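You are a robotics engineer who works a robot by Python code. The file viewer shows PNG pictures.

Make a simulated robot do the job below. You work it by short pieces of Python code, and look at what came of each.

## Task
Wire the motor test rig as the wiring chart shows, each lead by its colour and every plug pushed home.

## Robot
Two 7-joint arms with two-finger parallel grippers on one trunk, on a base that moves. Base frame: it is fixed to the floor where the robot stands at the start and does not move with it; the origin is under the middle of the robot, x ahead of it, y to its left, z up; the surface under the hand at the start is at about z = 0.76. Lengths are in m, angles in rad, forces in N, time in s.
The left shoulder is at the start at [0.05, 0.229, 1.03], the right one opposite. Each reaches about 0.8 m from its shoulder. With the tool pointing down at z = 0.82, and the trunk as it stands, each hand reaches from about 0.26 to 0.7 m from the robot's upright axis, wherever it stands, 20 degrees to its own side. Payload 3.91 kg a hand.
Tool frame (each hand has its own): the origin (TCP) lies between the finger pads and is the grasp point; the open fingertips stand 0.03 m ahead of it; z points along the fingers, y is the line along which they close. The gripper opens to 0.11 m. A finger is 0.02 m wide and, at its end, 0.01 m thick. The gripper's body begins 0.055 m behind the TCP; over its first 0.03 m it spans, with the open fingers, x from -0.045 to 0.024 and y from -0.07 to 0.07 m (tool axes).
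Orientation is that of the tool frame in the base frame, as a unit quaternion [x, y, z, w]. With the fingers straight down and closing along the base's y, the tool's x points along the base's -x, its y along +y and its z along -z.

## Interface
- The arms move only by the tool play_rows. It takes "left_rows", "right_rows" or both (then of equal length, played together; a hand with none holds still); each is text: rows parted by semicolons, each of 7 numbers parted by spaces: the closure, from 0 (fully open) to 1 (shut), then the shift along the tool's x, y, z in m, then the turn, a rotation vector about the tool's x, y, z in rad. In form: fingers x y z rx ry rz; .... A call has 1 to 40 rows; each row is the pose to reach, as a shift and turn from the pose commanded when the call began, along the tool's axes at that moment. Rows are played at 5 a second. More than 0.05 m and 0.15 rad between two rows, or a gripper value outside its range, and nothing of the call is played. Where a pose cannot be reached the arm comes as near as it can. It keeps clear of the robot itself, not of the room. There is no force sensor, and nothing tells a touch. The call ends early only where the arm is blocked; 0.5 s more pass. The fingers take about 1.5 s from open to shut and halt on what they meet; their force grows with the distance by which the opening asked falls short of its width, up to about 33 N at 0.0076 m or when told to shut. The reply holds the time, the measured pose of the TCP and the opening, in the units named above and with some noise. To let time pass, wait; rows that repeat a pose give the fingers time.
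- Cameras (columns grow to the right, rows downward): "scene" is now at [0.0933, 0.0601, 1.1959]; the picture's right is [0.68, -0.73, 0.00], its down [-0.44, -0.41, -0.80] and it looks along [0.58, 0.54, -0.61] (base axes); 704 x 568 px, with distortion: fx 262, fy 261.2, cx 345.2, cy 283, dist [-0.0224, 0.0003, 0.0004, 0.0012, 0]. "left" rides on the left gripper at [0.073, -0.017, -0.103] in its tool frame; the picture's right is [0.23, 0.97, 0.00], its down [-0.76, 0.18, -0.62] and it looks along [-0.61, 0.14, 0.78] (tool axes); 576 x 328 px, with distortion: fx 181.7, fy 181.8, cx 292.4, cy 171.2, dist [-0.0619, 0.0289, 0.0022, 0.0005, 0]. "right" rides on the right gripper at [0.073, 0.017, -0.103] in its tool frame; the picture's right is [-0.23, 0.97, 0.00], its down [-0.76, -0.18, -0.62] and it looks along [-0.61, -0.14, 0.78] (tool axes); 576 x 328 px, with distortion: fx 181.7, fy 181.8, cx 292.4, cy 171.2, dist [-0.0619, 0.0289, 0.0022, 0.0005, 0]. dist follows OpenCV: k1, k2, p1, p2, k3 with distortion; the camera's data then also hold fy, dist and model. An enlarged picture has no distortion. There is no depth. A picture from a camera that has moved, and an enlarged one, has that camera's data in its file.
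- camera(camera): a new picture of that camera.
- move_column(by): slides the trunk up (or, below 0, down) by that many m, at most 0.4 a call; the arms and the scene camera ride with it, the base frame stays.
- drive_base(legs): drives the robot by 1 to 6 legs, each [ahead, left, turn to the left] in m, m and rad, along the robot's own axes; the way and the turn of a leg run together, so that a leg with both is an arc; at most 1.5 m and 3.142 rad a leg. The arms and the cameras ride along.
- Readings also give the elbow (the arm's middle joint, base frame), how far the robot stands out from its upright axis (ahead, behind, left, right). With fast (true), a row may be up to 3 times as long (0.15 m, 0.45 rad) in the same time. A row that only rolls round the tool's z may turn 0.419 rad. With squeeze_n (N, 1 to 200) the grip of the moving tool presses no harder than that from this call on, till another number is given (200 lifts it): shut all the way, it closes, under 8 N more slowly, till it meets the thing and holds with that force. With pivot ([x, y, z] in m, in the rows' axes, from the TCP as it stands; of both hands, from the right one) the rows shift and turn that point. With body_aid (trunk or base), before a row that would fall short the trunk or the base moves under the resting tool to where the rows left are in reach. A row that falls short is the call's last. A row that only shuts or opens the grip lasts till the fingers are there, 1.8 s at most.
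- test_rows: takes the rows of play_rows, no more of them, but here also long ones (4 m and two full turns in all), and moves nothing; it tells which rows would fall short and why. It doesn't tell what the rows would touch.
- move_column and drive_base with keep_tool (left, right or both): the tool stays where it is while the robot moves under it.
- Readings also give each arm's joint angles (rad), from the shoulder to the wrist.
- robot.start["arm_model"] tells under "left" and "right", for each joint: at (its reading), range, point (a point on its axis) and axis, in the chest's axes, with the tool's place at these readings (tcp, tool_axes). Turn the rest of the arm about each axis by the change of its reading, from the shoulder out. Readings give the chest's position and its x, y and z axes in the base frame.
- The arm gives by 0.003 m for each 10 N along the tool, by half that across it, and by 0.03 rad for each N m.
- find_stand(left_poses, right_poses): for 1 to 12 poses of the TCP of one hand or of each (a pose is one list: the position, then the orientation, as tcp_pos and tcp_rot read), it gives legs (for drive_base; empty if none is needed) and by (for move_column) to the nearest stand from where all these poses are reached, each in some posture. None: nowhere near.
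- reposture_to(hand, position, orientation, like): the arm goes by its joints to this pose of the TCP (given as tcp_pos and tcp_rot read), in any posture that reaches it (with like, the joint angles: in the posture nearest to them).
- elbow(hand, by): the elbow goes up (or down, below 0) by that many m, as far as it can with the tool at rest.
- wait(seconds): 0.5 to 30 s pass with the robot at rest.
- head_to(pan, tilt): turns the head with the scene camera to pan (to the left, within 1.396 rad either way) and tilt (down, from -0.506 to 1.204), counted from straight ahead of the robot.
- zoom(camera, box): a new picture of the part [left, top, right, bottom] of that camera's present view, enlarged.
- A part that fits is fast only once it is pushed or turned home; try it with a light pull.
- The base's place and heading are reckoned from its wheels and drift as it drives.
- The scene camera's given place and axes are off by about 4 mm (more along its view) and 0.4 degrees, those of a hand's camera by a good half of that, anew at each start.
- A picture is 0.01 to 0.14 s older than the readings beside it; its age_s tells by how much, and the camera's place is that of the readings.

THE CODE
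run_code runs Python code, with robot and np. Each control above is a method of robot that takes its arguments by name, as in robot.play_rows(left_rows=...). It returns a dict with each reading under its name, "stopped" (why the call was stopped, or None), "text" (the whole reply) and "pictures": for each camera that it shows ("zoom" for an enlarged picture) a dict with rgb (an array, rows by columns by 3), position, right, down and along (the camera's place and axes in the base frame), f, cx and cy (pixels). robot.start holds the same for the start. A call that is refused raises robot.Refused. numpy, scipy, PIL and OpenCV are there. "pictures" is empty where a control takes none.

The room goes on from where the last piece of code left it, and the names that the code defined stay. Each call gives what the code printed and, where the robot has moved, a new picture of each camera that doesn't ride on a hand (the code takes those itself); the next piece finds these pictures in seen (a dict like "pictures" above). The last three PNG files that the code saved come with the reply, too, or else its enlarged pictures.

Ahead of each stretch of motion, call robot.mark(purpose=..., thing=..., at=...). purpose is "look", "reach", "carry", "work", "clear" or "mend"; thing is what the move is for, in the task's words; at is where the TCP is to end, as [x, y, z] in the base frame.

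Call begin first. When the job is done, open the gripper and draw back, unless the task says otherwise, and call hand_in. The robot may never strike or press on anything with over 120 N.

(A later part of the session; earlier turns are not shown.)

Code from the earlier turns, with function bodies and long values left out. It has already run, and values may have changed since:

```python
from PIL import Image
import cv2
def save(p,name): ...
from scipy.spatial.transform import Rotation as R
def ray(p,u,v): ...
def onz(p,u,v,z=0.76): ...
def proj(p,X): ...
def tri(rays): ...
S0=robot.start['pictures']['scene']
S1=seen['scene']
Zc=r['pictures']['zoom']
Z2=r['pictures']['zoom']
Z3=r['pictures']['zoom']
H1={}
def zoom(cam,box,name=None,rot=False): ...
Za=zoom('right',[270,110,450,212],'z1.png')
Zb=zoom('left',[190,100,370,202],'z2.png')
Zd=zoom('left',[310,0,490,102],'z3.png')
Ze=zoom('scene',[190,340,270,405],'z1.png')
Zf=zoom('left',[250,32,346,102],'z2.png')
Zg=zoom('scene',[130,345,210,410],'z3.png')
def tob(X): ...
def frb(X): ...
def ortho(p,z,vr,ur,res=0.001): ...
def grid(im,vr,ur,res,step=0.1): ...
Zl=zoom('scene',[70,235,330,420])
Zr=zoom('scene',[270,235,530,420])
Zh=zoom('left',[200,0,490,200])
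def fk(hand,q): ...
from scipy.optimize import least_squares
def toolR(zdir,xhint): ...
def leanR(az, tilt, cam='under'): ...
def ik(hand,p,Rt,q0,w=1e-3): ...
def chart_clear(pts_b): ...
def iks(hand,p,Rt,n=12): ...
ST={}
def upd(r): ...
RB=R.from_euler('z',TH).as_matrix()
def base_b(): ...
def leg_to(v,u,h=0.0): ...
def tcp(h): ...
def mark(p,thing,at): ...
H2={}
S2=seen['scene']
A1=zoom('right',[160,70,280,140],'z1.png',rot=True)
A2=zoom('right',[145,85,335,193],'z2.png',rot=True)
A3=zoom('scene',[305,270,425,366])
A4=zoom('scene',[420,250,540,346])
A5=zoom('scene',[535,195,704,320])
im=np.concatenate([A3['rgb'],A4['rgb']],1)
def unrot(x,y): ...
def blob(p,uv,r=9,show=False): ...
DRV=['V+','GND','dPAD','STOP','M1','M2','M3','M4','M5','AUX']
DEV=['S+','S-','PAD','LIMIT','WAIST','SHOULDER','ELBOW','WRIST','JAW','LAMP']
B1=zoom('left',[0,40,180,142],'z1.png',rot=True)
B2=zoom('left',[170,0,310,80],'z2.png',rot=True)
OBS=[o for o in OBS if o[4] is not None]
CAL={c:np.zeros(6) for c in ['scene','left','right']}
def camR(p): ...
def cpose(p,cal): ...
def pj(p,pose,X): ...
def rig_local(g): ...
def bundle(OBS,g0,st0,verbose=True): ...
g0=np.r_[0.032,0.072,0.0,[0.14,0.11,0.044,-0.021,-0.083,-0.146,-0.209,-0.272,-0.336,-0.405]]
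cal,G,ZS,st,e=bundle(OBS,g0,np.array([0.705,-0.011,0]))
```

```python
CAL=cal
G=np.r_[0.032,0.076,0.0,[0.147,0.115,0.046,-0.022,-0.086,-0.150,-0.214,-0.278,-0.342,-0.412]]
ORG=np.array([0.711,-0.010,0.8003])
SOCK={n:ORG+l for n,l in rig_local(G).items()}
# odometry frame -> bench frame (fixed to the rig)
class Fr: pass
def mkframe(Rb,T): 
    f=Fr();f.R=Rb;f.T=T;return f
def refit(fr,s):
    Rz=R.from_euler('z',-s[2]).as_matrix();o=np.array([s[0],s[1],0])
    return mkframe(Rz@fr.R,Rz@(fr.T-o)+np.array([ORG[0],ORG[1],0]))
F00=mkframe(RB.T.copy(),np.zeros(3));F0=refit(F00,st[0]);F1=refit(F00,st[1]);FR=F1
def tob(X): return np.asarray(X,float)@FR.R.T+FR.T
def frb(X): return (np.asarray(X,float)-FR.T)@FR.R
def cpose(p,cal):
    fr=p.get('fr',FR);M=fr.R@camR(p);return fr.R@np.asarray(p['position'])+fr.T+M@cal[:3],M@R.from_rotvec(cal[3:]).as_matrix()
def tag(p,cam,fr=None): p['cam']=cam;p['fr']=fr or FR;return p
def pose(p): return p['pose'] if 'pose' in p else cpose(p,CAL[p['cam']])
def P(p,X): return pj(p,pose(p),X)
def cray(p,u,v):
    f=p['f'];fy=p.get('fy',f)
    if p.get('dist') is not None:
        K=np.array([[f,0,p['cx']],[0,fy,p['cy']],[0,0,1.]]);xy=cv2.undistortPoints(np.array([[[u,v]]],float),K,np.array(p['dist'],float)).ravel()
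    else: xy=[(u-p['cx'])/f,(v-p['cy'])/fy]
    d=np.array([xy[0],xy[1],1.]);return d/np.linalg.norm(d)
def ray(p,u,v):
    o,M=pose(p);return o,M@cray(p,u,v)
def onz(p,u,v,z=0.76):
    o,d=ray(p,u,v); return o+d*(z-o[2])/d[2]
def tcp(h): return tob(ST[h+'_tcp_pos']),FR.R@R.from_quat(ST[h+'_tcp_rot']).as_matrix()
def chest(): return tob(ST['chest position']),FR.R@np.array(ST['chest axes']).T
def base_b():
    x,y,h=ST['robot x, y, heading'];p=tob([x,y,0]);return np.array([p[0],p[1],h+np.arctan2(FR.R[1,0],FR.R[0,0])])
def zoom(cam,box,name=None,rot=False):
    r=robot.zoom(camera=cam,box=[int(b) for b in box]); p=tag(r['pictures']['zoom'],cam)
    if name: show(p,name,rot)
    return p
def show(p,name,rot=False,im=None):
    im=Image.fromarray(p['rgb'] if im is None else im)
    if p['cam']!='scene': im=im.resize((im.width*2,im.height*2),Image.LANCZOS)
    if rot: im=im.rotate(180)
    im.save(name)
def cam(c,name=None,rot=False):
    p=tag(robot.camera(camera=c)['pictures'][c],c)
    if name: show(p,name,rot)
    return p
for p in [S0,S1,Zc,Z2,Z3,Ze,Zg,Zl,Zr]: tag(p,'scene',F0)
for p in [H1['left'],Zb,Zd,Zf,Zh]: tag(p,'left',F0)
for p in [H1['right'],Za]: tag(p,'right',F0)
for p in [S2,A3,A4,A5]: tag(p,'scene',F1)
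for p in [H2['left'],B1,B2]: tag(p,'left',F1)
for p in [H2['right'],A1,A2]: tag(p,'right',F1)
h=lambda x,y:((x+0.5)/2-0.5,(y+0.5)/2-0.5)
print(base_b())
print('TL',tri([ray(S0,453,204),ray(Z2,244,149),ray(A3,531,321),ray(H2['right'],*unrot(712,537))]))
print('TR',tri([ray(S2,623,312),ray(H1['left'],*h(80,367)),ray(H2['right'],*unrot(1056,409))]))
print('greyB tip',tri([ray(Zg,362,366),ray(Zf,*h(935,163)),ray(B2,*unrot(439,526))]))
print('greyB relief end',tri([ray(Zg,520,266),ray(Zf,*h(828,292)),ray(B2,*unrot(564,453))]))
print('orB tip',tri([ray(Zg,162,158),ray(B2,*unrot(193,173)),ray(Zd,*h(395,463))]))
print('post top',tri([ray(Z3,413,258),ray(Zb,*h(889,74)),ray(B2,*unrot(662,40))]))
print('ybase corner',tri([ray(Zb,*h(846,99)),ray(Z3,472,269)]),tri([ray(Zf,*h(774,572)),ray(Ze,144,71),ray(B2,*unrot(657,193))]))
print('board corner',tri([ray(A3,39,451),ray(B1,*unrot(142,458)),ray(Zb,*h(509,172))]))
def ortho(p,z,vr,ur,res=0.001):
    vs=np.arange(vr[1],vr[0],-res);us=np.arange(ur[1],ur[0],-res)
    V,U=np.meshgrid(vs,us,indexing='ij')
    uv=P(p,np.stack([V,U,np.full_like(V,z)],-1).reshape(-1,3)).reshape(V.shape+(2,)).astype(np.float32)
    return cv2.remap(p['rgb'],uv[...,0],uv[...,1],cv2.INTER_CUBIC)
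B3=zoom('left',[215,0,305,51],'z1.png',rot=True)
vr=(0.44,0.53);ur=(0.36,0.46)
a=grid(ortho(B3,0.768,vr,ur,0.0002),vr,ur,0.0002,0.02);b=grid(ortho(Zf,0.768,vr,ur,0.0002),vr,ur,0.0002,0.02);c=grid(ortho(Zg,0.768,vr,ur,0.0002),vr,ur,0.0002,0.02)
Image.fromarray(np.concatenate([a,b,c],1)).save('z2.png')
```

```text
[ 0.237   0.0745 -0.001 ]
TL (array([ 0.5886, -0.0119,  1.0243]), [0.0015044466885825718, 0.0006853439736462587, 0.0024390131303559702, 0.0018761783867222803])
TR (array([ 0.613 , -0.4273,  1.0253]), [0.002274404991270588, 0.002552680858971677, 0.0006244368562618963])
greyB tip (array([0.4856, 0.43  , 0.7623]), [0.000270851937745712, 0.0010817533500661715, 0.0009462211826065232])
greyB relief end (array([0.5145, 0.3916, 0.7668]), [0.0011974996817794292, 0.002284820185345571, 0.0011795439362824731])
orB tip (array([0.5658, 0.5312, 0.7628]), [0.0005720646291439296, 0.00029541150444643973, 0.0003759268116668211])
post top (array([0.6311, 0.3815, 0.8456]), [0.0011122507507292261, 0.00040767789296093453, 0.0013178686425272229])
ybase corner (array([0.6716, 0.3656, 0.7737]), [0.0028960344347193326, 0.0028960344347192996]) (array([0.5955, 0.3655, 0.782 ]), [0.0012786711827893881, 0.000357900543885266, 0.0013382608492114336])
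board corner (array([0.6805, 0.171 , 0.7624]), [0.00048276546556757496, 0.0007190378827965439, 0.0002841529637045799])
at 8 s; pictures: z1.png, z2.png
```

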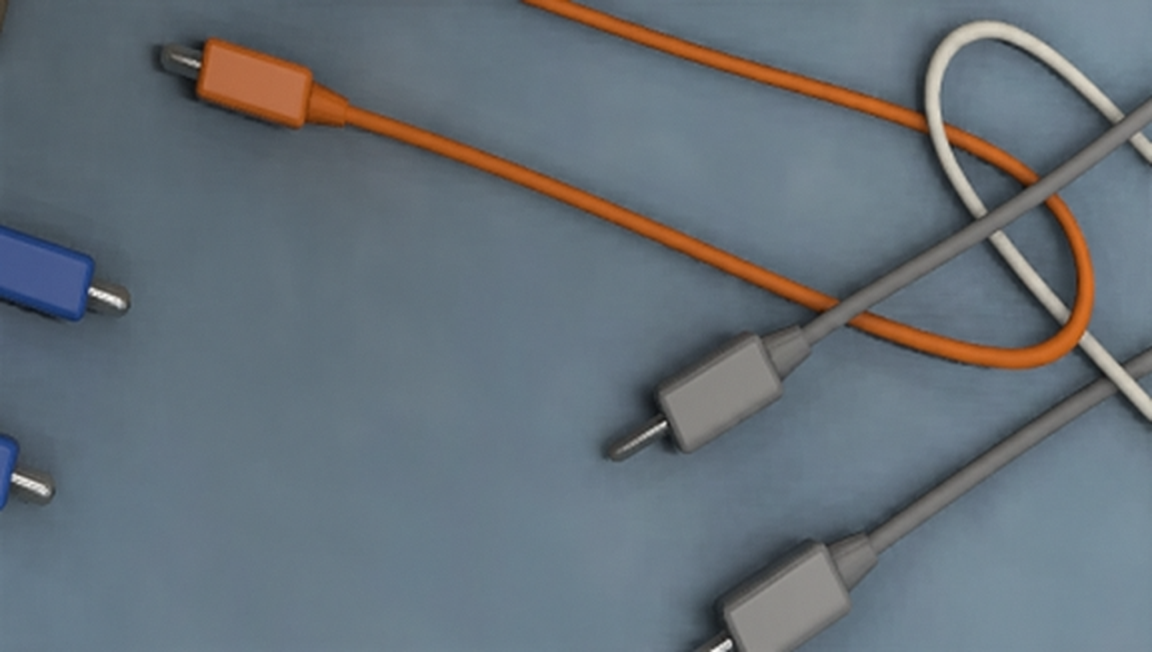

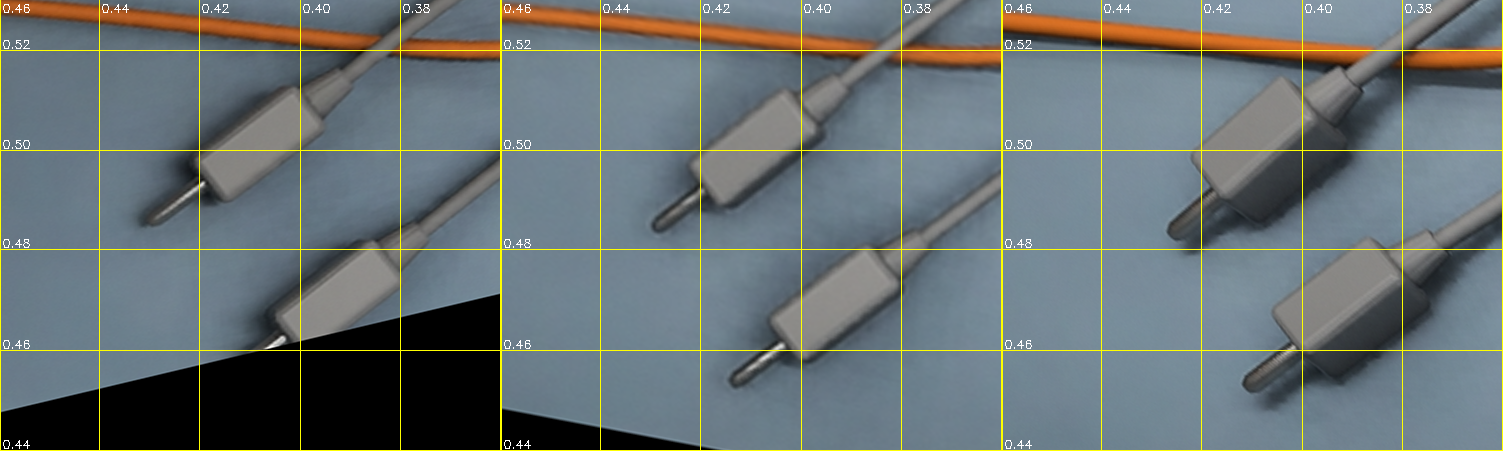

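```python
from scipy.interpolate import PchipInterpolator, CubicSpline
from scipy.spatial.transform import Slerp
K=np.array([0,0,1.])
def nrm(v): v=np.asarray(v,float);return v/np.linalg.norm(v)
# obstacles as sample points / boxes (bench frame)
cTL=np.array([0.589,-0.012,1.025]);cTR=np.array([0.613,-0.428,1.025]);cBL=np.array([0.437,-0.021,0.765]);cBR=np.array([0.461,-0.437,0.765])
a_,b_=np.meshgrid(np.linspace(0,1,43),np.linspace(0,1,31))
CH=((cBL+a_[...,None]*(cBR-cBL))*(1-b_[...,None])+(cTL+a_[...,None]*(cTR-cTL))*b_[...,None]).reshape(-1,3)
def boxpts(lo,hi,s=0.01):
    ax=[np.linspace(l,h_,max(2,int((h_-l)/s)+2)) for l,h_ in zip(lo,hi)]
    Gd=np.stack(np.meshgrid(*ax,indexing='ij'),-1).reshape(-1,3)
    m=np.zeros(len(Gd),bool)
    for i in range(3): m|=np.isclose(Gd[:,i],hi[i])|(np.isclose(Gd[:,i],lo[i]) if i<2 else False)
    return Gd[m]
OB={'chart':CH,
 'ybase':boxpts([0.595,0.365,0.76],[0.672,0.62,0.782]),'post1':boxpts([0.628,0.378,0.78],[0.634,0.385,0.847]),'post2':boxpts([0.628,0.598,0.78],[0.634,0.606,0.847]),
 'tray':boxpts([0.548,0.055,0.76],[0.665,0.207,0.786]),
 'devices':boxpts([0.76,-0.45,0.76],[0.828,0.16,0.80]),'knobs':boxpts([0.802,-0.44,0.8],[0.825,0.06,0.815]),'driver':boxpts([0.683,-0.325,0.76],[0.737,0.015,0.80]),
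 'sample':boxpts([0.785,0.49,0.76],[0.88,0.78,0.90]),
 'rods':boxpts([0.515,0.57,0.76],[0.55,0.75,0.84]),
 'wchart':np.array([[0.83+0.15*b,-0.51-0.4*a,0.765+0.26*b] for a in np.linspace(0,1,30) for b in np.linspace(0,1,25)])}
def segd(Pn,a,b):
    t=np.clip((Pn-a)@(b-a)/max((b-a)@(b-a),1e-9),0,1);return np.linalg.norm(Pn-a-t[:,None]*(b-a),axis=1)
def boxd(L,lo,hi):
    d=np.maximum(np.array(lo)-L,L-np.array(hi));return np.linalg.norm(np.maximum(d,0),axis=1)+np.minimum(d.max(1),0)
def hand_d(hand,p,Rt,Pn,op=0.03):
    L=(Pn-p)@Rt;s=1 if hand=='right' else -1
    return dict(finger=np.minimum(boxd(L,[-.01,-op/2-.01,-.005],[.01,op/2+.01,.03]),boxd(L,[-.014,-op/2-.02,-.055],[.014,op/2+.02,-.005])).min(),
      body=np.minimum(boxd(L,[-.045,-.07,-.085],[.024,.07,-.055]),boxd(L,[-.045,-.066,-.125],[.035,.066,-.085])).min(),
      cam=(np.linalg.norm(L-np.array([0.084,0.02*s,-0.117]),axis=1)-0.032).min(),
      wrist=(segd(L,np.array([0,0,-0.13]),np.array([0,0,-0.19]))-0.052).min())
def arm_d(hand,q,chp,chR,Pn):
    p,Rt,pts,_=fk(hand,q);pts=pts@chR.T+chp
    return dict(fore=(segd(Pn,pts[4],pts[5])-0.045).min(),elb=(segd(Pn,pts[3],pts[4])-0.06).min(),upper=(segd(Pn,pts[1],pts[3])-0.06).min())
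def clear(hand,q,chp,chR,op=0.03,skip=()):
    p,Rt,_,_=fk(hand,q);p=chR@p+chp;Rt=chR@Rt;out=[]
    for n,Pn in OB.items():
        if n in skip: continue
        d=hand_d(hand,p,Rt,Pn,op);d.update(arm_d(hand,q,chp,chR,Pn))
        out+=[(round(float(v),3),n,k) for k,v in d.items()]
    return sorted(out)
def family(hand,p,Rt,chp,chR,n=25,skip=()):
    qs=iks(hand,chR.T@(p-chp),chR.T@Rt,n);o=[]
    for q in qs:
        c=[x for x in clear(hand,q,chp,chR,skip=skip) if x[2] in('fore','elb','upper','wrist')][0]
        o.append((c,q,chR@fk(hand,q)[2][3]+chp))
    return sorted(o,key=lambda a:-a[2][2])
chp,chR=chest();print(chp)
def ins_pose(s,az,tilt,hgt=0.0):
    Rt=leanR(az,tilt);return SOCK[s]+K*(0.010+hgt)-0.03*Rt[:,2],Rt
for hd,s,az,t in [('right','STOP',-90,35),('right','STOP',-65,35),('left','LIMIT',90,45),('left','LIMIT',115,45)]:
    print(hd,s,az,t)
    for c,q,e in family(hd,*ins_pose(s,az,t),chp,chR,30)[:7]: print('  ',c,q.round(2),e.round(2))
d=np.array([-0.599,0.801,0]);Rp=toolR(d-K,d+K);T=np.array([0.4848,0.4305,0.766])-0.025*d
print('pick')
for c,q,e in family('left',T-0.03*Rp[:,2],Rp,chp,chR,20)[:9]: print('  ',c,q.round(2),e.round(2))
```

```text
[0.2386 0.0773 1.2683]
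right STOP -90 35
   (0.031, 'chart', 'fore') [ 1.5   0.58 -2.54  1.29 -0.09  0.55  1.14] [ 0.55 -0.31  1.23]
   (0.045, 'chart', 'fore') [ 1.5  -0.21  2.54  1.29 -1.5  -1.17 -2.77] [ 0.59 -0.1   1.23]
   (0.026, 'chart', 'fore') [ 1.45  0.64 -2.41  1.29 -0.3   0.57  1.27] [ 0.54 -0.32  1.22]
   (0.034, 'chart', 'fore') [ 1.34 -0.37  2.18  1.29  1.93  1.39  0.42] [ 0.57 -0.05  1.19]
   (0.002, 'chart', 'fore') [ 1.18  0.77 -1.9   1.29 -0.91  0.71  1.62] [ 0.51 -0.35  1.17]
   (-0.004, 'chart', 'fore') [ 1.12  0.78 -1.79  1.29 -1.    0.75  1.66] [ 0.5  -0.36  1.16]
   (-0.006, 'chart', 'fore') [ 1.1   0.79 -1.76  1.29 -1.03  0.76  1.67] [ 0.5  -0.36  1.16]
right STOP -65 35
   (0.062, 'chart', 'fore') [ 1.44  0.43 -2.54  1.   -0.17  0.93  0.9 ] [ 0.57 -0.27  1.22]
   (0.073, 'chart', 'fore') [ 1.44 -0.16  2.54  1.    1.3   1.27  0.33] [ 0.59 -0.11  1.21]
   (0.073, 'chart', 'fore') [ 1.44 -0.16  2.54  1.    1.3   1.27  0.33] [ 0.59 -0.11  1.21]
   (-0.001, 'chart', 'elb') [ 1.03  0.62 -1.54  1.    2.01 -1.19 -1.86] [ 0.52 -0.31  1.13]
   (-0.002, 'chart', 'elb') [ 1.02  0.62 -1.53  1.   -1.15  1.19  1.28] [ 0.52 -0.31  1.13]
   (-0.007, 'chart', 'elb') [ 0.98  0.61 -1.44  1.    1.93 -1.22 -1.84] [ 0.51 -0.31  1.12]
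   (-0.007, 'chart', 'elb') [ 1.02 -0.36  1.53  1.    2.18  1.73  0.41] [ 0.54 -0.06  1.11]
left LIMIT 90 45
   (0.06, 'knobs', 'wrist') [ 0.99 -0.28 -0.7   0.08  1.41 -0.98 -1.69] [0.54 0.21 1.12]
   (0.06, 'knobs', 'wrist') [ 0.99 -0.32  0.42  0.08 -2.83  1.01  1.42] [0.55 0.22 1.12]
   (0.06, 'knobs', 'wrist') [ 1.09 -0.24 -2.35  0.18 -0.02  0.88  1.41] [0.55 0.22 1.12]
   (0.06, 'knobs', 'wrist') [ 1.01 -0.26 -1.14  0.09 -1.29  0.96  1.46] [0.54 0.21 1.12]
   (0.06, 'knobs', 'wrist') [ 1.06 -0.22 -1.94  0.18 -0.47  0.89  1.45] [0.54 0.22 1.12]
   (0.059, 'knobs', 'wrist') [ 1.07 -0.35  2.3   0.12  1.65  0.98  1.33] [0.54 0.21 1.11]
   (0.06, 'knobs', 'wrist') [ 1.07 -0.34  2.53  0.11  1.41  0.96  1.34] [0.54 0.22 1.11]
left LIMIT 115 45
   (0.073, 'devices', 'wrist') [ 1.36 -0.12 -2.54  0.93  0.89  0.16  1.01] [0.58 0.26 1.19]
   (0.073, 'devices', 'wrist') [ 1.36 -0.12 -2.54  0.92  0.88  0.16  1.02] [0.58 0.26 1.19]
   (0.073, 'devices', 'wrist') [ 1.34 -0.1  -2.49  0.92 -2.41 -0.15 -2.02] [0.58 0.26 1.18]
   (0.073, 'devices', 'wrist') [ 1.32 -0.07 -2.42  0.92 -2.7  -0.13 -1.79] [0.58 0.27 1.18]
   (0.073, 'devices', 'wrist') [ 1.31 -0.06 -2.39  0.92  0.31  0.12  1.45] [0.58 0.27 1.18]
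   (0.073, 'devices', 'wrist') [ 1.23  0.01 -2.17  0.92 -0.76  0.15  2.31] [0.58 0.29 1.15]
   (0.073, 'devices', 'wrist') [ 0.97  0.09 -1.59  0.92 -1.67  0.42  2.66] [0.54 0.32 1.09]
pick
   (0.038, 'post1', 'wrist') [ 1.33  0.44 -2.54  1.56  1.55 -1.27  0.28] [0.56 0.43 1.18]
   (0.038, 'post1', 'wrist') [ 1.33  0.44 -2.54  1.56 -1.6   1.27 -2.86] [0.56 0.43 1.18]
   (0.038, 'post1', 'wrist') [ 0.99  0.68 -1.96  1.56 -1.97  1.64 -2.94] [0.49 0.49 1.12]
   (0.038, 'post1', 'wrist') [ 0.55  0.7  -1.32  1.56  0.78 -1.93  0.  ] [0.42 0.49 1.06]
   (0.038, 'post1', 'wrist') [ 0.49  0.69 -1.23  1.56  0.72 -1.97 -0.04] [0.41 0.49 1.05]
   (0.038, 'post1', 'wrist') [ 0.47  0.68 -1.2   1.56  0.7  -1.98 -0.05] [0.41 0.49 1.05]
   (0.038, 'post1', 'wrist') [ 0.47  0.68 -1.2   1.56  0.7  -1.98 -0.05] [0.41 0.49 1.05]
   (0.038, 'post1', 'wrist') [ 0.01 -0.37  0.34  1.56 -1.1  -1.71 -1.25] [0.31 0.2  0.98]
   (0.038, 'post1', 'wrist') [-0.04 -0.07  0.01  1.56 -0.73 -1.96 -1.05] [0.29 0.29 0.96]
at 8 s; pictures: none, as the robot has not moved
```

```python
def Q(hand): return np.array(ST[hand+'_joint angles'])
def tipspose(T,Rt): return np.asarray(T,float)-0.03*Rt[:,2],Rt
Rr=leanR(-70,35);pr,_=tipspose([0.60,0.13,1.02],Rr)
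fam=family('right',pr,Rr,chp,chR,30)
for c,q,e in fam: print('  ',c,q.round(2),e.round(2))
print(Q('right'))
```

```text
(0.092, 'chart', 'wrist') [ 2.06  0.21 -2.38  1.86 -0.32  0.45  1.8 ] [ 0.57 -0.2   1.4 ]
   (0.092, 'chart', 'wrist') [ 1.98  0.27 -2.28  1.86 -0.58  0.49  2.01] [ 0.57 -0.22  1.38]
   (0.092, 'chart', 'wrist') [ 1.93  0.32 -2.22  1.86  2.42 -0.53 -1.02] [ 0.57 -0.23  1.36]
   (0.092, 'chart', 'wrist') [ 1.79  0.4  -2.05  1.86  2.15 -0.66 -0.83] [ 0.58 -0.26  1.32]
   (0.092, 'chart', 'wrist') [ 1.28  0.48 -1.45  1.86  1.66 -1.12 -0.63] [ 0.56 -0.28  1.19]
   (0.067, 'chart', 'elb') [ 1.09  0.44 -1.23  1.86 -1.61  1.29  2.52] [ 0.55 -0.27  1.14]
   (0.062, 'chart', 'elb') [ 1.06  0.44 -1.2   1.86  1.52 -1.32 -0.63] [ 0.55 -0.26  1.13]
   (0.034, 'chart', 'elb') [ 0.9   0.36 -1.01  1.86  1.39 -1.49 -0.65] [ 0.53 -0.24  1.09]
   (0.02, 'chart', 'elb') [ 0.79  0.28 -0.87  1.86  1.3  -1.62 -0.68] [ 0.51 -0.22  1.06]
   (0.011, 'chart', 'elb') [ 0.68  0.18 -0.73  1.86  1.18 -1.77 -0.73] [ 0.49 -0.19  1.04]
   (0.01, 'chart', 'elb') [ 0.6   0.08 -0.63  1.86 -2.06  1.88  2.36] [ 0.48 -0.17  1.02]
   (0.013, 'chart', 'elb') [ 0.54 -0.01 -0.54  1.86  0.98 -1.98 -0.84] [ 0.46 -0.14  1.01]
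   (0.013, 'chart', 'elb') [ 0.54 -0.01 -0.54  1.86 -2.16  1.98  2.3 ] [ 0.46 -0.14  1.01]
   (0.013, 'chart', 'elb') [ 0.54 -0.01 -0.54  1.86 -2.16  1.98  2.3 ] [ 0.46 -0.14  1.01]
[ 1.974  0.136 -1.419  1.405 -1.197  1.827 -1.794]
at 8 s; pictures: none, as the robot has not moved
```

```python
def clo(op): return float(np.clip(1-op/0.11,0,1))
GRIP={'left':0.0,'right':0.0}
def dense(p0,R0,g0,wps,blend=0.03,n=60):
    # wps: list of (pos,R,closure); dense samples with rounded corners
    Ps=[p0]+[np.asarray(w[0],float) for w in wps];Rs=[R0]+[w[1] for w in wps];gs=[g0]+[w[2] for w in wps]
    m=len(Ps)-1;s=np.linspace(0,m,m*n+1)
    Pd=np.stack([np.interp(s,np.arange(m+1),np.array(Ps)[:,i]) for i in range(3)],1)
    Qd=Slerp(np.arange(m+1),R.from_matrix(np.array(Rs)))(s).as_quat()
    for i in range(1,len(Qd)):
        if Qd[i]@Qd[i-1]<0: Qd[i]*=-1
    return Pd,Qd,np.interp(s,np.arange(m+1),gs)
def plan(wl=None,wr=None,v=0.04,w=0.125,smooth=0.7,minrows=1):
    D={}
    for hd,wps in (('left',wl),('right',wr)):
        if wps is not None: D[hd]=dense(*tcp(hd),GRIP[hd],wps)
    cost=0
    for Pd,Qd,g in D.values():
        c=np.maximum(np.linalg.norm(np.diff(Pd,axis=0),axis=1)/v,np.linalg.norm((R.from_quat(Qd[:-1]).inv()*R.from_quat(Qd[1:])).as_rotvec(),axis=1)/w)
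        c=np.maximum(c,np.abs(np.diff(g))/0.14);cost=np.maximum(cost,c)
    S=np.r_[0,np.cumsum(cost+1e-9)];L=S[-1]
    N=max(int(np.ceil(L+min(2.0,L))),minrows);ramp=min(2.0,N/2)
    t=np.linspace(0,N,N*20+1);vel=np.minimum(1,np.minimum(t,N-t)/ramp);sg=np.r_[0,np.cumsum((vel[1:]+vel[:-1])/2)];sg=sg/sg[-1]*L
    out={}
    from scipy.ndimage import gaussian_filter1d
    for hd,(Pd,Qd,g) in D.items():
        A=np.concatenate([Pd,Qd,g[:,None]],1);B=np.stack([np.interp(sg,S,A[:,i]) for i in range(8)],1)
        if smooth and len(Pd)>70:
            Bs=gaussian_filter1d(B,smooth*20,axis=0,mode='nearest');wt=np.clip(np.minimum(t,N-t)/2.0,0,1)[:,None];B=Bs*wt+B*(1-wt)
        B=B[20::20];out[hd]=[(b[:3],R.from_quat(b[3:7]).as_matrix(),float(np.clip(b[7],0,1))) for b in B]
    return out
def rows(hd,path,ref=None):
    p0,R0=ref or tcp(hd)
    return '; '.join(' '.join('%.5f'%x for x in np.r_[g,R0.T@(p-p0),R.from_matrix(R0.T@Rt).as_rotvec()]) for p,Rt,g in path)
def sim(hd,path,skip=(),q=None,verbose=True):
    chp,chR=chest();q=Q(hd) if q is None else q;worst={};emax=0;qs=[]
    for i,(p,Rt,g) in enumerate(path):
        q,e=ik(hd,chR.T@(p-chp),chR.T@Rt,q);emax=max(emax,e);qs.append(q)
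        for c,n,k in clear(hd,q,chp,chR,op=max(0.11*(1-g),0.012),skip=skip)[:4]:
            if c<worst.get((n,k),(9,))[0]: worst[(n,k)]=(c,i)
    if verbose: print(hd,len(path),'rows; ikerr %.4f'%emax,'q end',q.round(2),'elbow',(chR@fk(hd,q)[2][3]+chp).round(3),sorted((v,k) for k,v in worst.items())[:4])
    return qs
def test(pl):
    r=robot.test_rows(**{hd+'_rows':rows(hd,pa[:40]) for hd,pa in pl.items()});print('test:',r['text'][:500])
def status(hs=('left','right')):
    chp,chR=chest()
    for hd in hs:
        p,Rt=tcp(hd);print(hd,'tips',(p+0.03*Rt[:,2]).round(4),'open',ST[hd+'_opening'],'q',Q(hd).round(2),'elbow',tob(ST[hd+'_elbow']).round(3),clear(hd,Q(hd),chp,chR,ST[hd+'_opening'])[:2])
    print('t',ST['clock'],'chest',chp.round(4))
def play(pl,**kw):
    n=len(next(iter(pl.values())));ref={hd:None for hd in pl}
    for a in range(0,n,40):
        r=upd(robot.play_rows(**{hd+'_rows':rows(hd,pa[a:a+40],ref[hd]) for hd,pa in pl.items()},**kw))
        for hd,pa in pl.items(): e=pa[a:a+40][-1];ref[hd]=(e[0],e[1]);GRIP[hd]=e[2]
        if r.get('stopped'): print(r['text'][:600]);break
    for hd,pa in pl.items():
        p,Rt=tcp(hd);print(hd,'end err mm',((p-pa[-1][0])*1000).round(1),'deg',np.degrees(R.from_matrix(Rt@pa[-1][1].T).as_rotvec()).round(2))
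    return r
def repost(hd,p,Rt,like):
    r=upd(robot.reposture_to(hand=hd,position=[float(x) for x in frb(p)],orientation=[float(x) for x in R.from_matrix(FR.R.T@Rt).as_quat()],like=[float(x) for x in like]));return r
def jpath(hd,q1,n=20):
    chp,chR=chest();q0=Q(hd)
    print('joint path',min(clear(hd,q0+(q1-q0)*s,chp,chR,0.11)[0] for s in np.linspace(0,1,n)))
qr,e=ik('right',chR.T@(pr-chp),chR.T@Rr,np.array([1.79,0.40,-2.05,1.86,-0.99,0.66,2.31]));print(qr,e);jpath('right',qr)
pl=plan(wl=[(T-0.03*Rp[:,2]+np.array([0.01,-0.015,0.075]),Rp,clo(0.03))]);sim('left',pl['left']);test(pl)
```

```text
[ 1.7896  0.3984 -2.0469  1.8648 -0.9925  0.656   2.3062] 4.267751781212779e-08
joint path (0.048, 'chart', 'cam')
left 14 rows; ikerr 0.0966 q end [-1.12  2.54  0.25  2.12  1.64 -0.95  0.24] elbow [0.528 0.479 1.363] [((0.111, 13), ('post1', 'body')), ((0.119, 12), ('post1', 'finger')), ((0.134, 13), ('ybase', 'finger')), ((0.141, 13), ('rods', 'finger'))]
test: left hand would fall short: row 11, 12, 13, 14 (row 11: joint 1, 2 at its end (1 is at the shoulder); short by 0.015 m and 0.035 rad; another posture of the arm reaches the last pose; with body_aid the robot looks for a place from which the rows are in reach)
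at 8 s; pictures: scene
```

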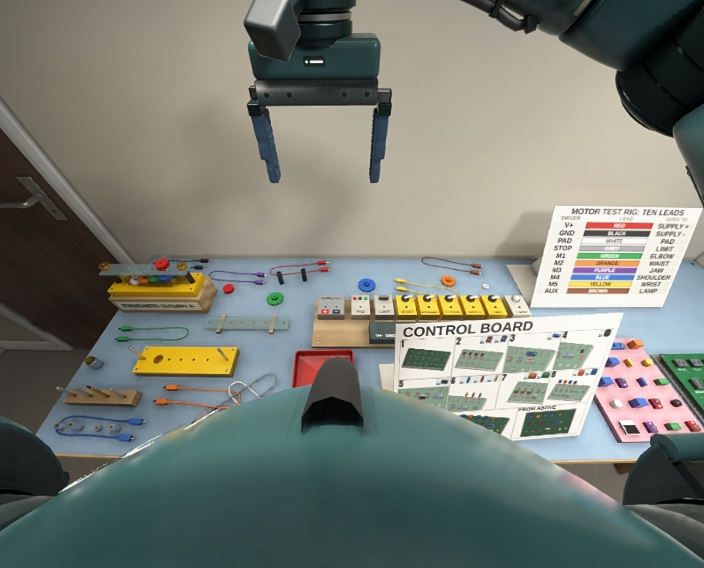

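```python
pre=T-0.03*Rp[:,2]+np.array([0.015,-0.02,0.095])
fam=family('left',pre,Rp,chp,chR,30)
for c,q,e in fam: print('  ',c,q.round(2),e.round(2))
ql,e=ik('left',chR.T@(pre-chp),chR.T@Rp,np.array([1.2,0.8,-2.1,1.9,1.2,-1.7,0.1]));print(ql,e);jpath('left',ql)
q0=Q('left')
for s in np.linspace(0,1,9):
    a=fk('left',q0+(ql-q0)*s);print((chR@a[0]+chp).round(3),(chR@a[2][3]+chp).round(3))
```

```text
(0.104, 'post1', 'wrist') [ 1.5   0.58 -2.38  1.81 -1.58  1.51 -2.82] [0.55 0.46 1.24]
   (0.104, 'post1', 'wrist') [ 1.38  0.67 -2.2   1.81  1.45 -1.65  0.31] [0.53 0.49 1.21]
   (0.104, 'post1', 'wrist') [ 0.96  0.78 -1.64  1.81  1.17 -1.98  0.22] [0.48 0.51 1.13]
   (0.104, 'post1', 'wrist') [ 0.96  0.78 -1.64  1.81  1.17 -1.98  0.22] [0.48 0.51 1.13]
   (0.104, 'post1', 'wrist') [ 0.96  0.78 -1.64  1.81  1.17 -1.98  0.22] [0.48 0.51 1.13]
   (0.104, 'post1', 'wrist') [ 0.96  0.78 -1.64  1.81  1.17 -1.98  0.22] [0.48 0.51 1.13]
   (0.104, 'post1', 'wrist') [ 0.96  0.78 -1.64  1.81  1.17 -1.98  0.22] [0.48 0.51 1.13]
   (0.104, 'post1', 'wrist') [ 0.03 -0.37  0.18  1.81  1.97  1.97  1.71] [0.32 0.2  0.98]
   (0.104, 'post1', 'wrist') [ 0.03 -0.37  0.18  1.81 -1.17 -1.97 -1.43] [0.32 0.2  0.98]
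   (0.104, 'post1', 'wrist') [ 0.03 -0.37  0.18  1.81  1.97  1.97  1.71] [0.32 0.2  0.98]
[ 1.2338  0.7305 -2.0008  1.8071  1.3504 -1.7756  0.2894] 1.7152515122999045e-06
joint path (0.046, 'post1', 'body')
[0.566 0.545 1.283] [0.274 0.584 1.407]
[0.554 0.568 1.204] [0.275 0.604 1.356]
[0.547 0.561 1.125] [0.288 0.615 1.305]
[0.543 0.531 1.052] [0.313 0.616 1.259]
[0.539 0.487 0.993] [0.346 0.608 1.22 ]
[0.533 0.441 0.947] [0.387 0.591 1.192]
[0.527 0.403 0.915] [0.43  0.566 1.176]
[0.523 0.379 0.893] [0.474 0.536 1.172]
[0.527 0.374 0.882] [0.514 0.5   1.18 ]
at 8 s; pictures: none, as the robot has not moved
```

```python
mark('reach','grey lead, second plug',pr)
r=repost('right',pr,Rr,qr);print(r['text'][:200])
mark('reach','grey lead, first plug',pre)
r=repost('left',pre,Rp,ql)
status()
L1=cam('left','left.png',True);R1=cam('right','right.png',True)
```

```text
clock: 13.3
left_tcp_pos: [0.3035, 0.7283, 1.2822]
left_tcp_rot: [-0.204, 0.979, 0.001, 0.001]
left_opening: 0.1098
left_joint angles: [0.237, 2.028, 0.044, 1.763, 2.072, -1.758, 0.197]
left_elbow: [0
left tips [0.5138 0.3901 0.8611] open 0.1098 q [ 1.26  0.72 -2.04  1.8   1.37 -1.75  0.29] elbow [0.518 0.497 1.188] [(0.046, 'post1', 'body'), (0.049, 'post1', 'finger')]
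right tips [0.6001 0.1301 1.0196] open 0.11 q [ 1.79  0.4  -2.05  1.86 -0.99  0.65  2.3 ] elbow [ 0.579 -0.254  1.321] [(0.048, 'chart', 'cam'), (0.078, 'chart', 'body')]
t 17.3 chest [0.2386 0.078  1.2686]
at 17 s; pictures: scene, left.png, right.png
```

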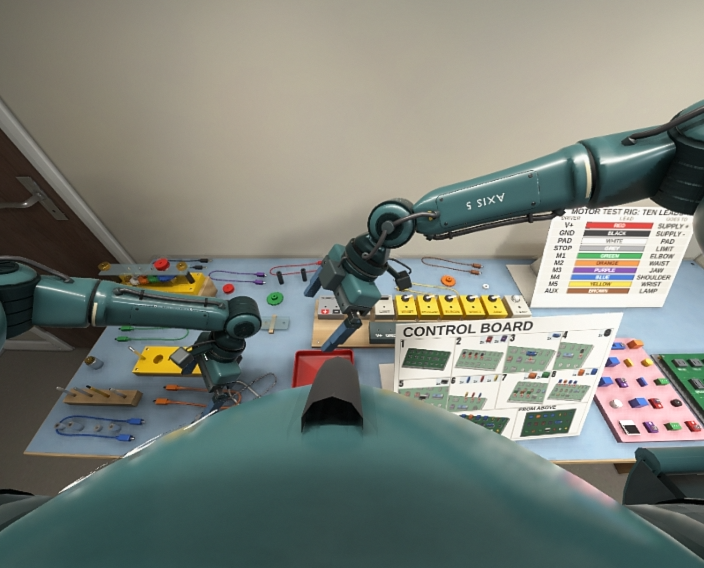

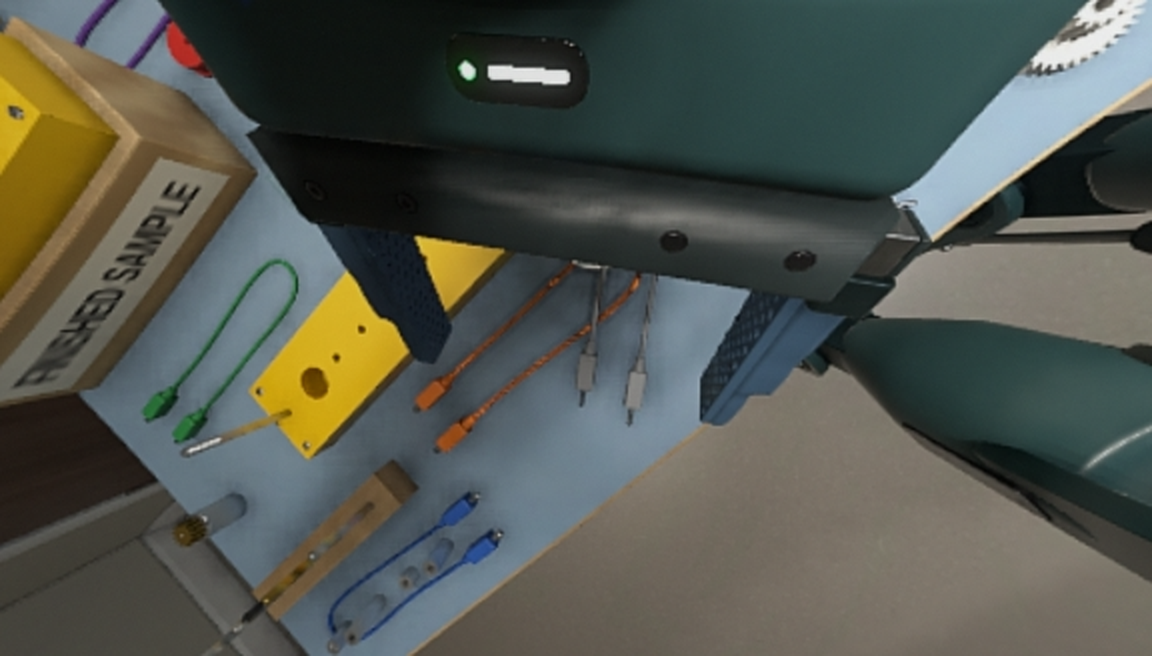

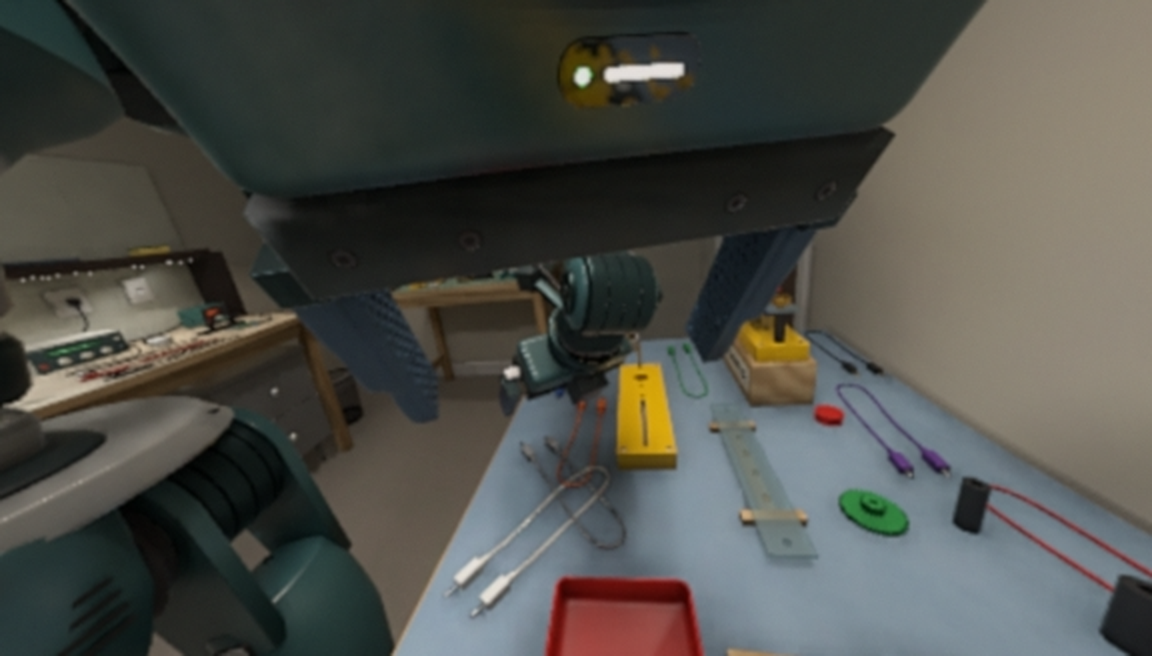

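```python
def onplane(r_,p0,n): o,d=r_;return o+d*((np.asarray(p0)-o)@n)/(d@n)
for xy in [(390,645),(370,575),(335,545),(280,440),(235,410)]:
    print(xy,[onplane(ray(R1,*unrot(*xy)),[0,u,0],np.array([0,1.,0])).round(3) for u in (0.17,0.21,0.25)])
for xy in [(900,415),(1000,495),(1100,550),(870,320),(1000,325),(1130,345)]:
    print(xy,[onplane(ray(L1,*unrot(*xy)),[0,u,0],np.array([0,1.,0])).round(3) for u in (0.16,0.21,0.26)])
print('edge',onz(L1,*unrot(700,428),z=0.758),onz(L1,*unrot(1150,80),z=0.758),onz(R1,*unrot(400,640),z=0.758))
def zoomat(c,X,half,name=None,rot=None,base=None):
    b=base or cam(c);uv=P(b,X);H_,W_=b['rgb'].shape[:2];hh=half*H_/W_
    x=np.clip(uv[0],half,W_-half);y=np.clip(uv[1],hh,H_-hh)
    return zoom(c,np.round([x-half,y-hh,x+half,y+hh]),name,(c!='scene') if rot is None else rot)
L2=zoomat('left',[0.49,0.40,0.765],50,'z1.png')
R2=zoomat('right',[0.49,0.40,0.765],48,'z2.png')
```

```text
(390, 645) [array([0.392, 0.17 , 0.733]), array([0.339, 0.21 , 0.653]), array([0.286, 0.25 , 0.573])]
(370, 575) [array([0.402, 0.17 , 0.821]), array([0.35 , 0.21 , 0.761]), array([0.299, 0.25 , 0.7  ])]
(335, 545) [array([0.38 , 0.17 , 0.852]), array([0.324, 0.21 , 0.799]), array([0.268, 0.25 , 0.746])]
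(280, 440) [array([0.372, 0.17 , 0.953]), array([0.314, 0.21 , 0.922]), array([0.256, 0.25 , 0.892])]
(235, 410) [array([0.344, 0.17 , 0.978]), array([0.28 , 0.21 , 0.953]), array([0.215, 0.25 , 0.929])]
(900, 415) [array([0.007, 0.16 , 0.31 ]), array([0.147, 0.21 , 0.498]), array([0.287, 0.26 , 0.687])]
(1000, 495) [array([-0.122,  0.16 ,  0.383]), array([0.053, 0.21 , 0.552]), array([0.228, 0.26 , 0.72 ])]
(1100, 550) [array([-0.123,  0.16 ,  0.478]), array([0.052, 0.21 , 0.621]), array([0.228, 0.26 , 0.764])]
(870, 320) [array([0.273, 0.16 , 0.507]), array([0.341, 0.21 , 0.642]), array([0.409, 0.26 , 0.777])]
(1000, 325) [array([0.295, 0.16 , 0.679]), array([0.357, 0.21 , 0.768]), array([0.42 , 0.26 , 0.856])]
(1130, 345) [array([0.29 , 0.16 , 0.739]), array([0.354, 0.21 , 0.811]), array([0.417, 0.26 , 0.884])]
edge [0.4147 0.3789 0.758 ] [0.4164 0.0909 0.758 ] [0.4154 0.1618 0.758 ]
at 17 s; pictures: z1.png, z2.png
```

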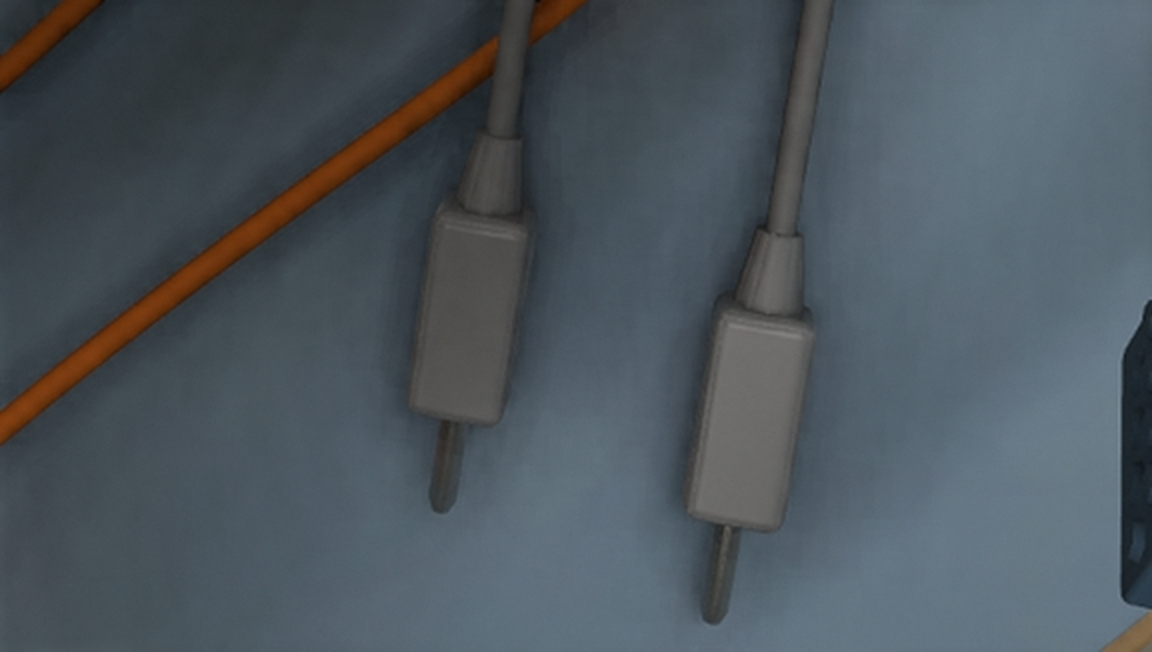

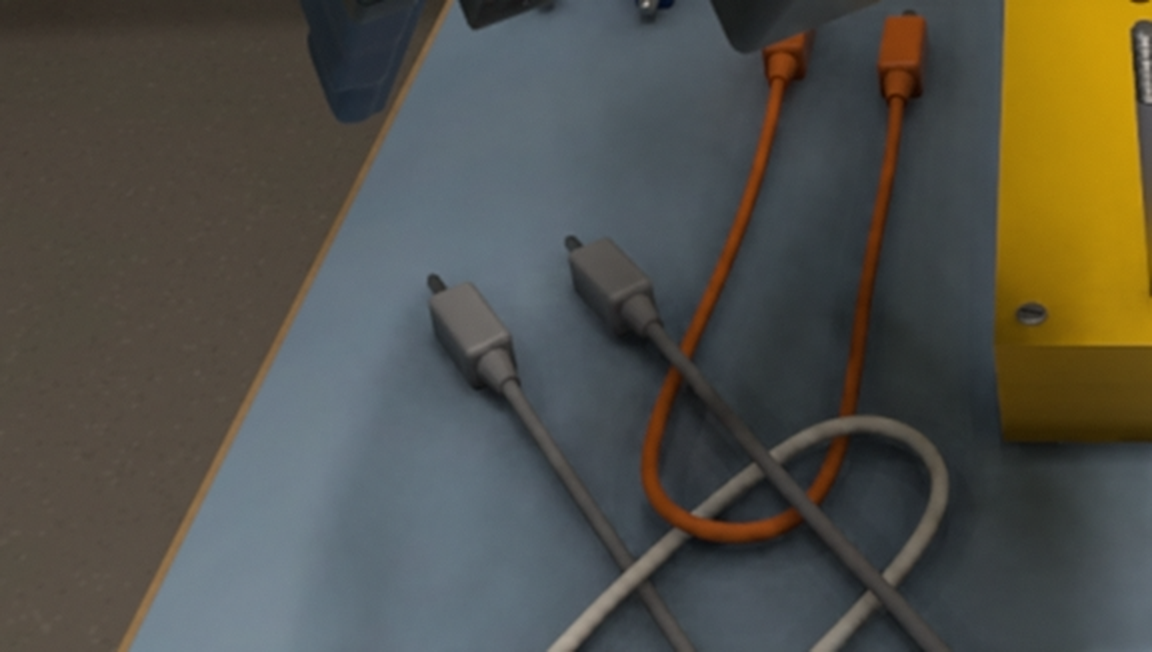

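```python
for n,a,b in [('Btip',(442,510),(572,241)),('Brel',(502,134),(655,328)),('Atip',(714,621),(434,280)),('Arel',(781,231),(511,386)),('B top rear R',(531,226),(612,305)),('B top rear L',(438,217),(652,285)),('B top front R',(499,424),(571,254)),('B top front L',(411,408),(609,239))]:
    print(n,tri([ray(L2,*unrot(*a)),ray(R2,*unrot(*b))]))
vr=(0.44,0.53);ur=(0.36,0.46)
a=grid(ortho(L2,0.765,vr,ur,0.0001),vr,ur,0.0001,0.01)
Image.fromarray(a).save('z1.png')
```

```text
Btip (array([0.4835, 0.4271, 0.7676]), [7.880382766023021e-05, 7.880382766026438e-05])
Brel (array([0.5123, 0.3892, 0.7718]), [1.994226196387592e-05, 1.994226196393181e-05])
Atip (array([0.4524, 0.4113, 0.7684]), [0.00017699242544594196, 0.0001769924254457914])
Arel (array([0.4817, 0.3735, 0.7689]), [0.00033568195864013245, 0.0003356819586402554])
B top rear R (array([0.5021, 0.3934, 0.775 ]), [0.00034051247631174163, 0.0003405124763118891])
B top rear L (array([0.5101, 0.4008, 0.7747]), [0.0002470901036929477, 0.00024709010369303646])
B top front R (array([0.4877, 0.4124, 0.7748]), [7.784965405783709e-05, 7.784965405779738e-05])
B top front L (array([0.4957, 0.4192, 0.774 ]), [0.00013231993240046415, 0.0001323199324004241])
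at 17 s; pictures: z1.png
```

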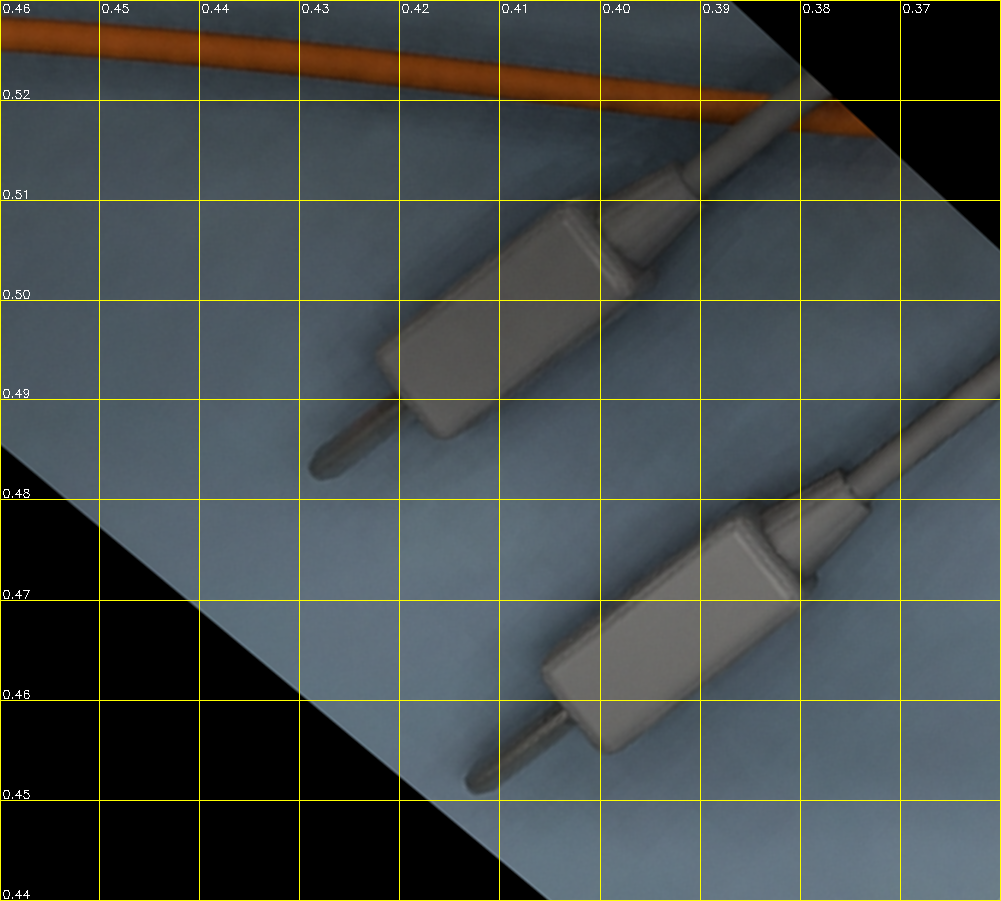

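```python
def tool2b(hd,x): p,Rt=tcp(hd);return p+Rt@np.asarray(x,float)
FO={}
for hd in ['left','right']:
    b=cam(hd)
    for s in (-1,1):
        FO[hd,s]=zoomat(hd,tool2b(hd,[0,s*0.055,0.02]),48,base=b);FO[hd,s]['tcp']=tcp(hd);FO[hd,s]['op']=ST[hd+'_opening']
d=nrm([-0.604,0.797,0]);Rp=toolR(d-K,d+K)
front=np.array([0.4917,0.4158,0.768])
T=front-0.010*d+np.array([0,0,0.002])
mark('reach','grey lead, first plug',T-0.03*Rp[:,2])
pl=plan(wl=[(T-0.03*Rp[:,2]+K*0.025,Rp,clo(0.028))]);sim('left',pl['left']);test(pl)
play(pl);status(['left'])
L3=zoomat('left',tool2b('left',[0,0,0.03]),50,'z1.png');L3['tcp']=tcp('left');L3['op']=ST['left_opening']
R3=zoomat('right',[0.49,0.40,0.775],48,'z2.png')
im=np.concatenate([FO['left',1]['rgb'][::-1,::-1],FO['left',-1]['rgb'][::-1,::-1]],1);Image.fromarray(im).save('z3.png')
```

```text
left 8 rows; ikerr 0.0000 q end [ 1.13  0.69 -2.09  1.66  1.28 -1.62  0.27] elbow [0.511 0.491 1.153] [((0.015, 4), ('post1', 'body')), ((0.041, 7), ('ybase', 'body')), ((0.047, 1), ('post1', 'finger')), ((0.054, 7), ('post1', 'wrist'))]
test: every row is in reach
left end err mm [ 1.6 -0.2  0.4] deg [ 0.2  -0.41 -0.39]
left tips [0.4996 0.4078 0.7954] open 0.0281 q [ 1.14  0.68 -2.1   1.67  1.28 -1.61  0.27] elbow [0.513 0.489 1.154] [(0.014, 'post1', 'body'), (0.041, 'ybase', 'body')]
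t 19.3 chest [0.2408 0.0771 1.2681]
at 19 s; pictures: scene, z1.png, z2.png, z3.png
```

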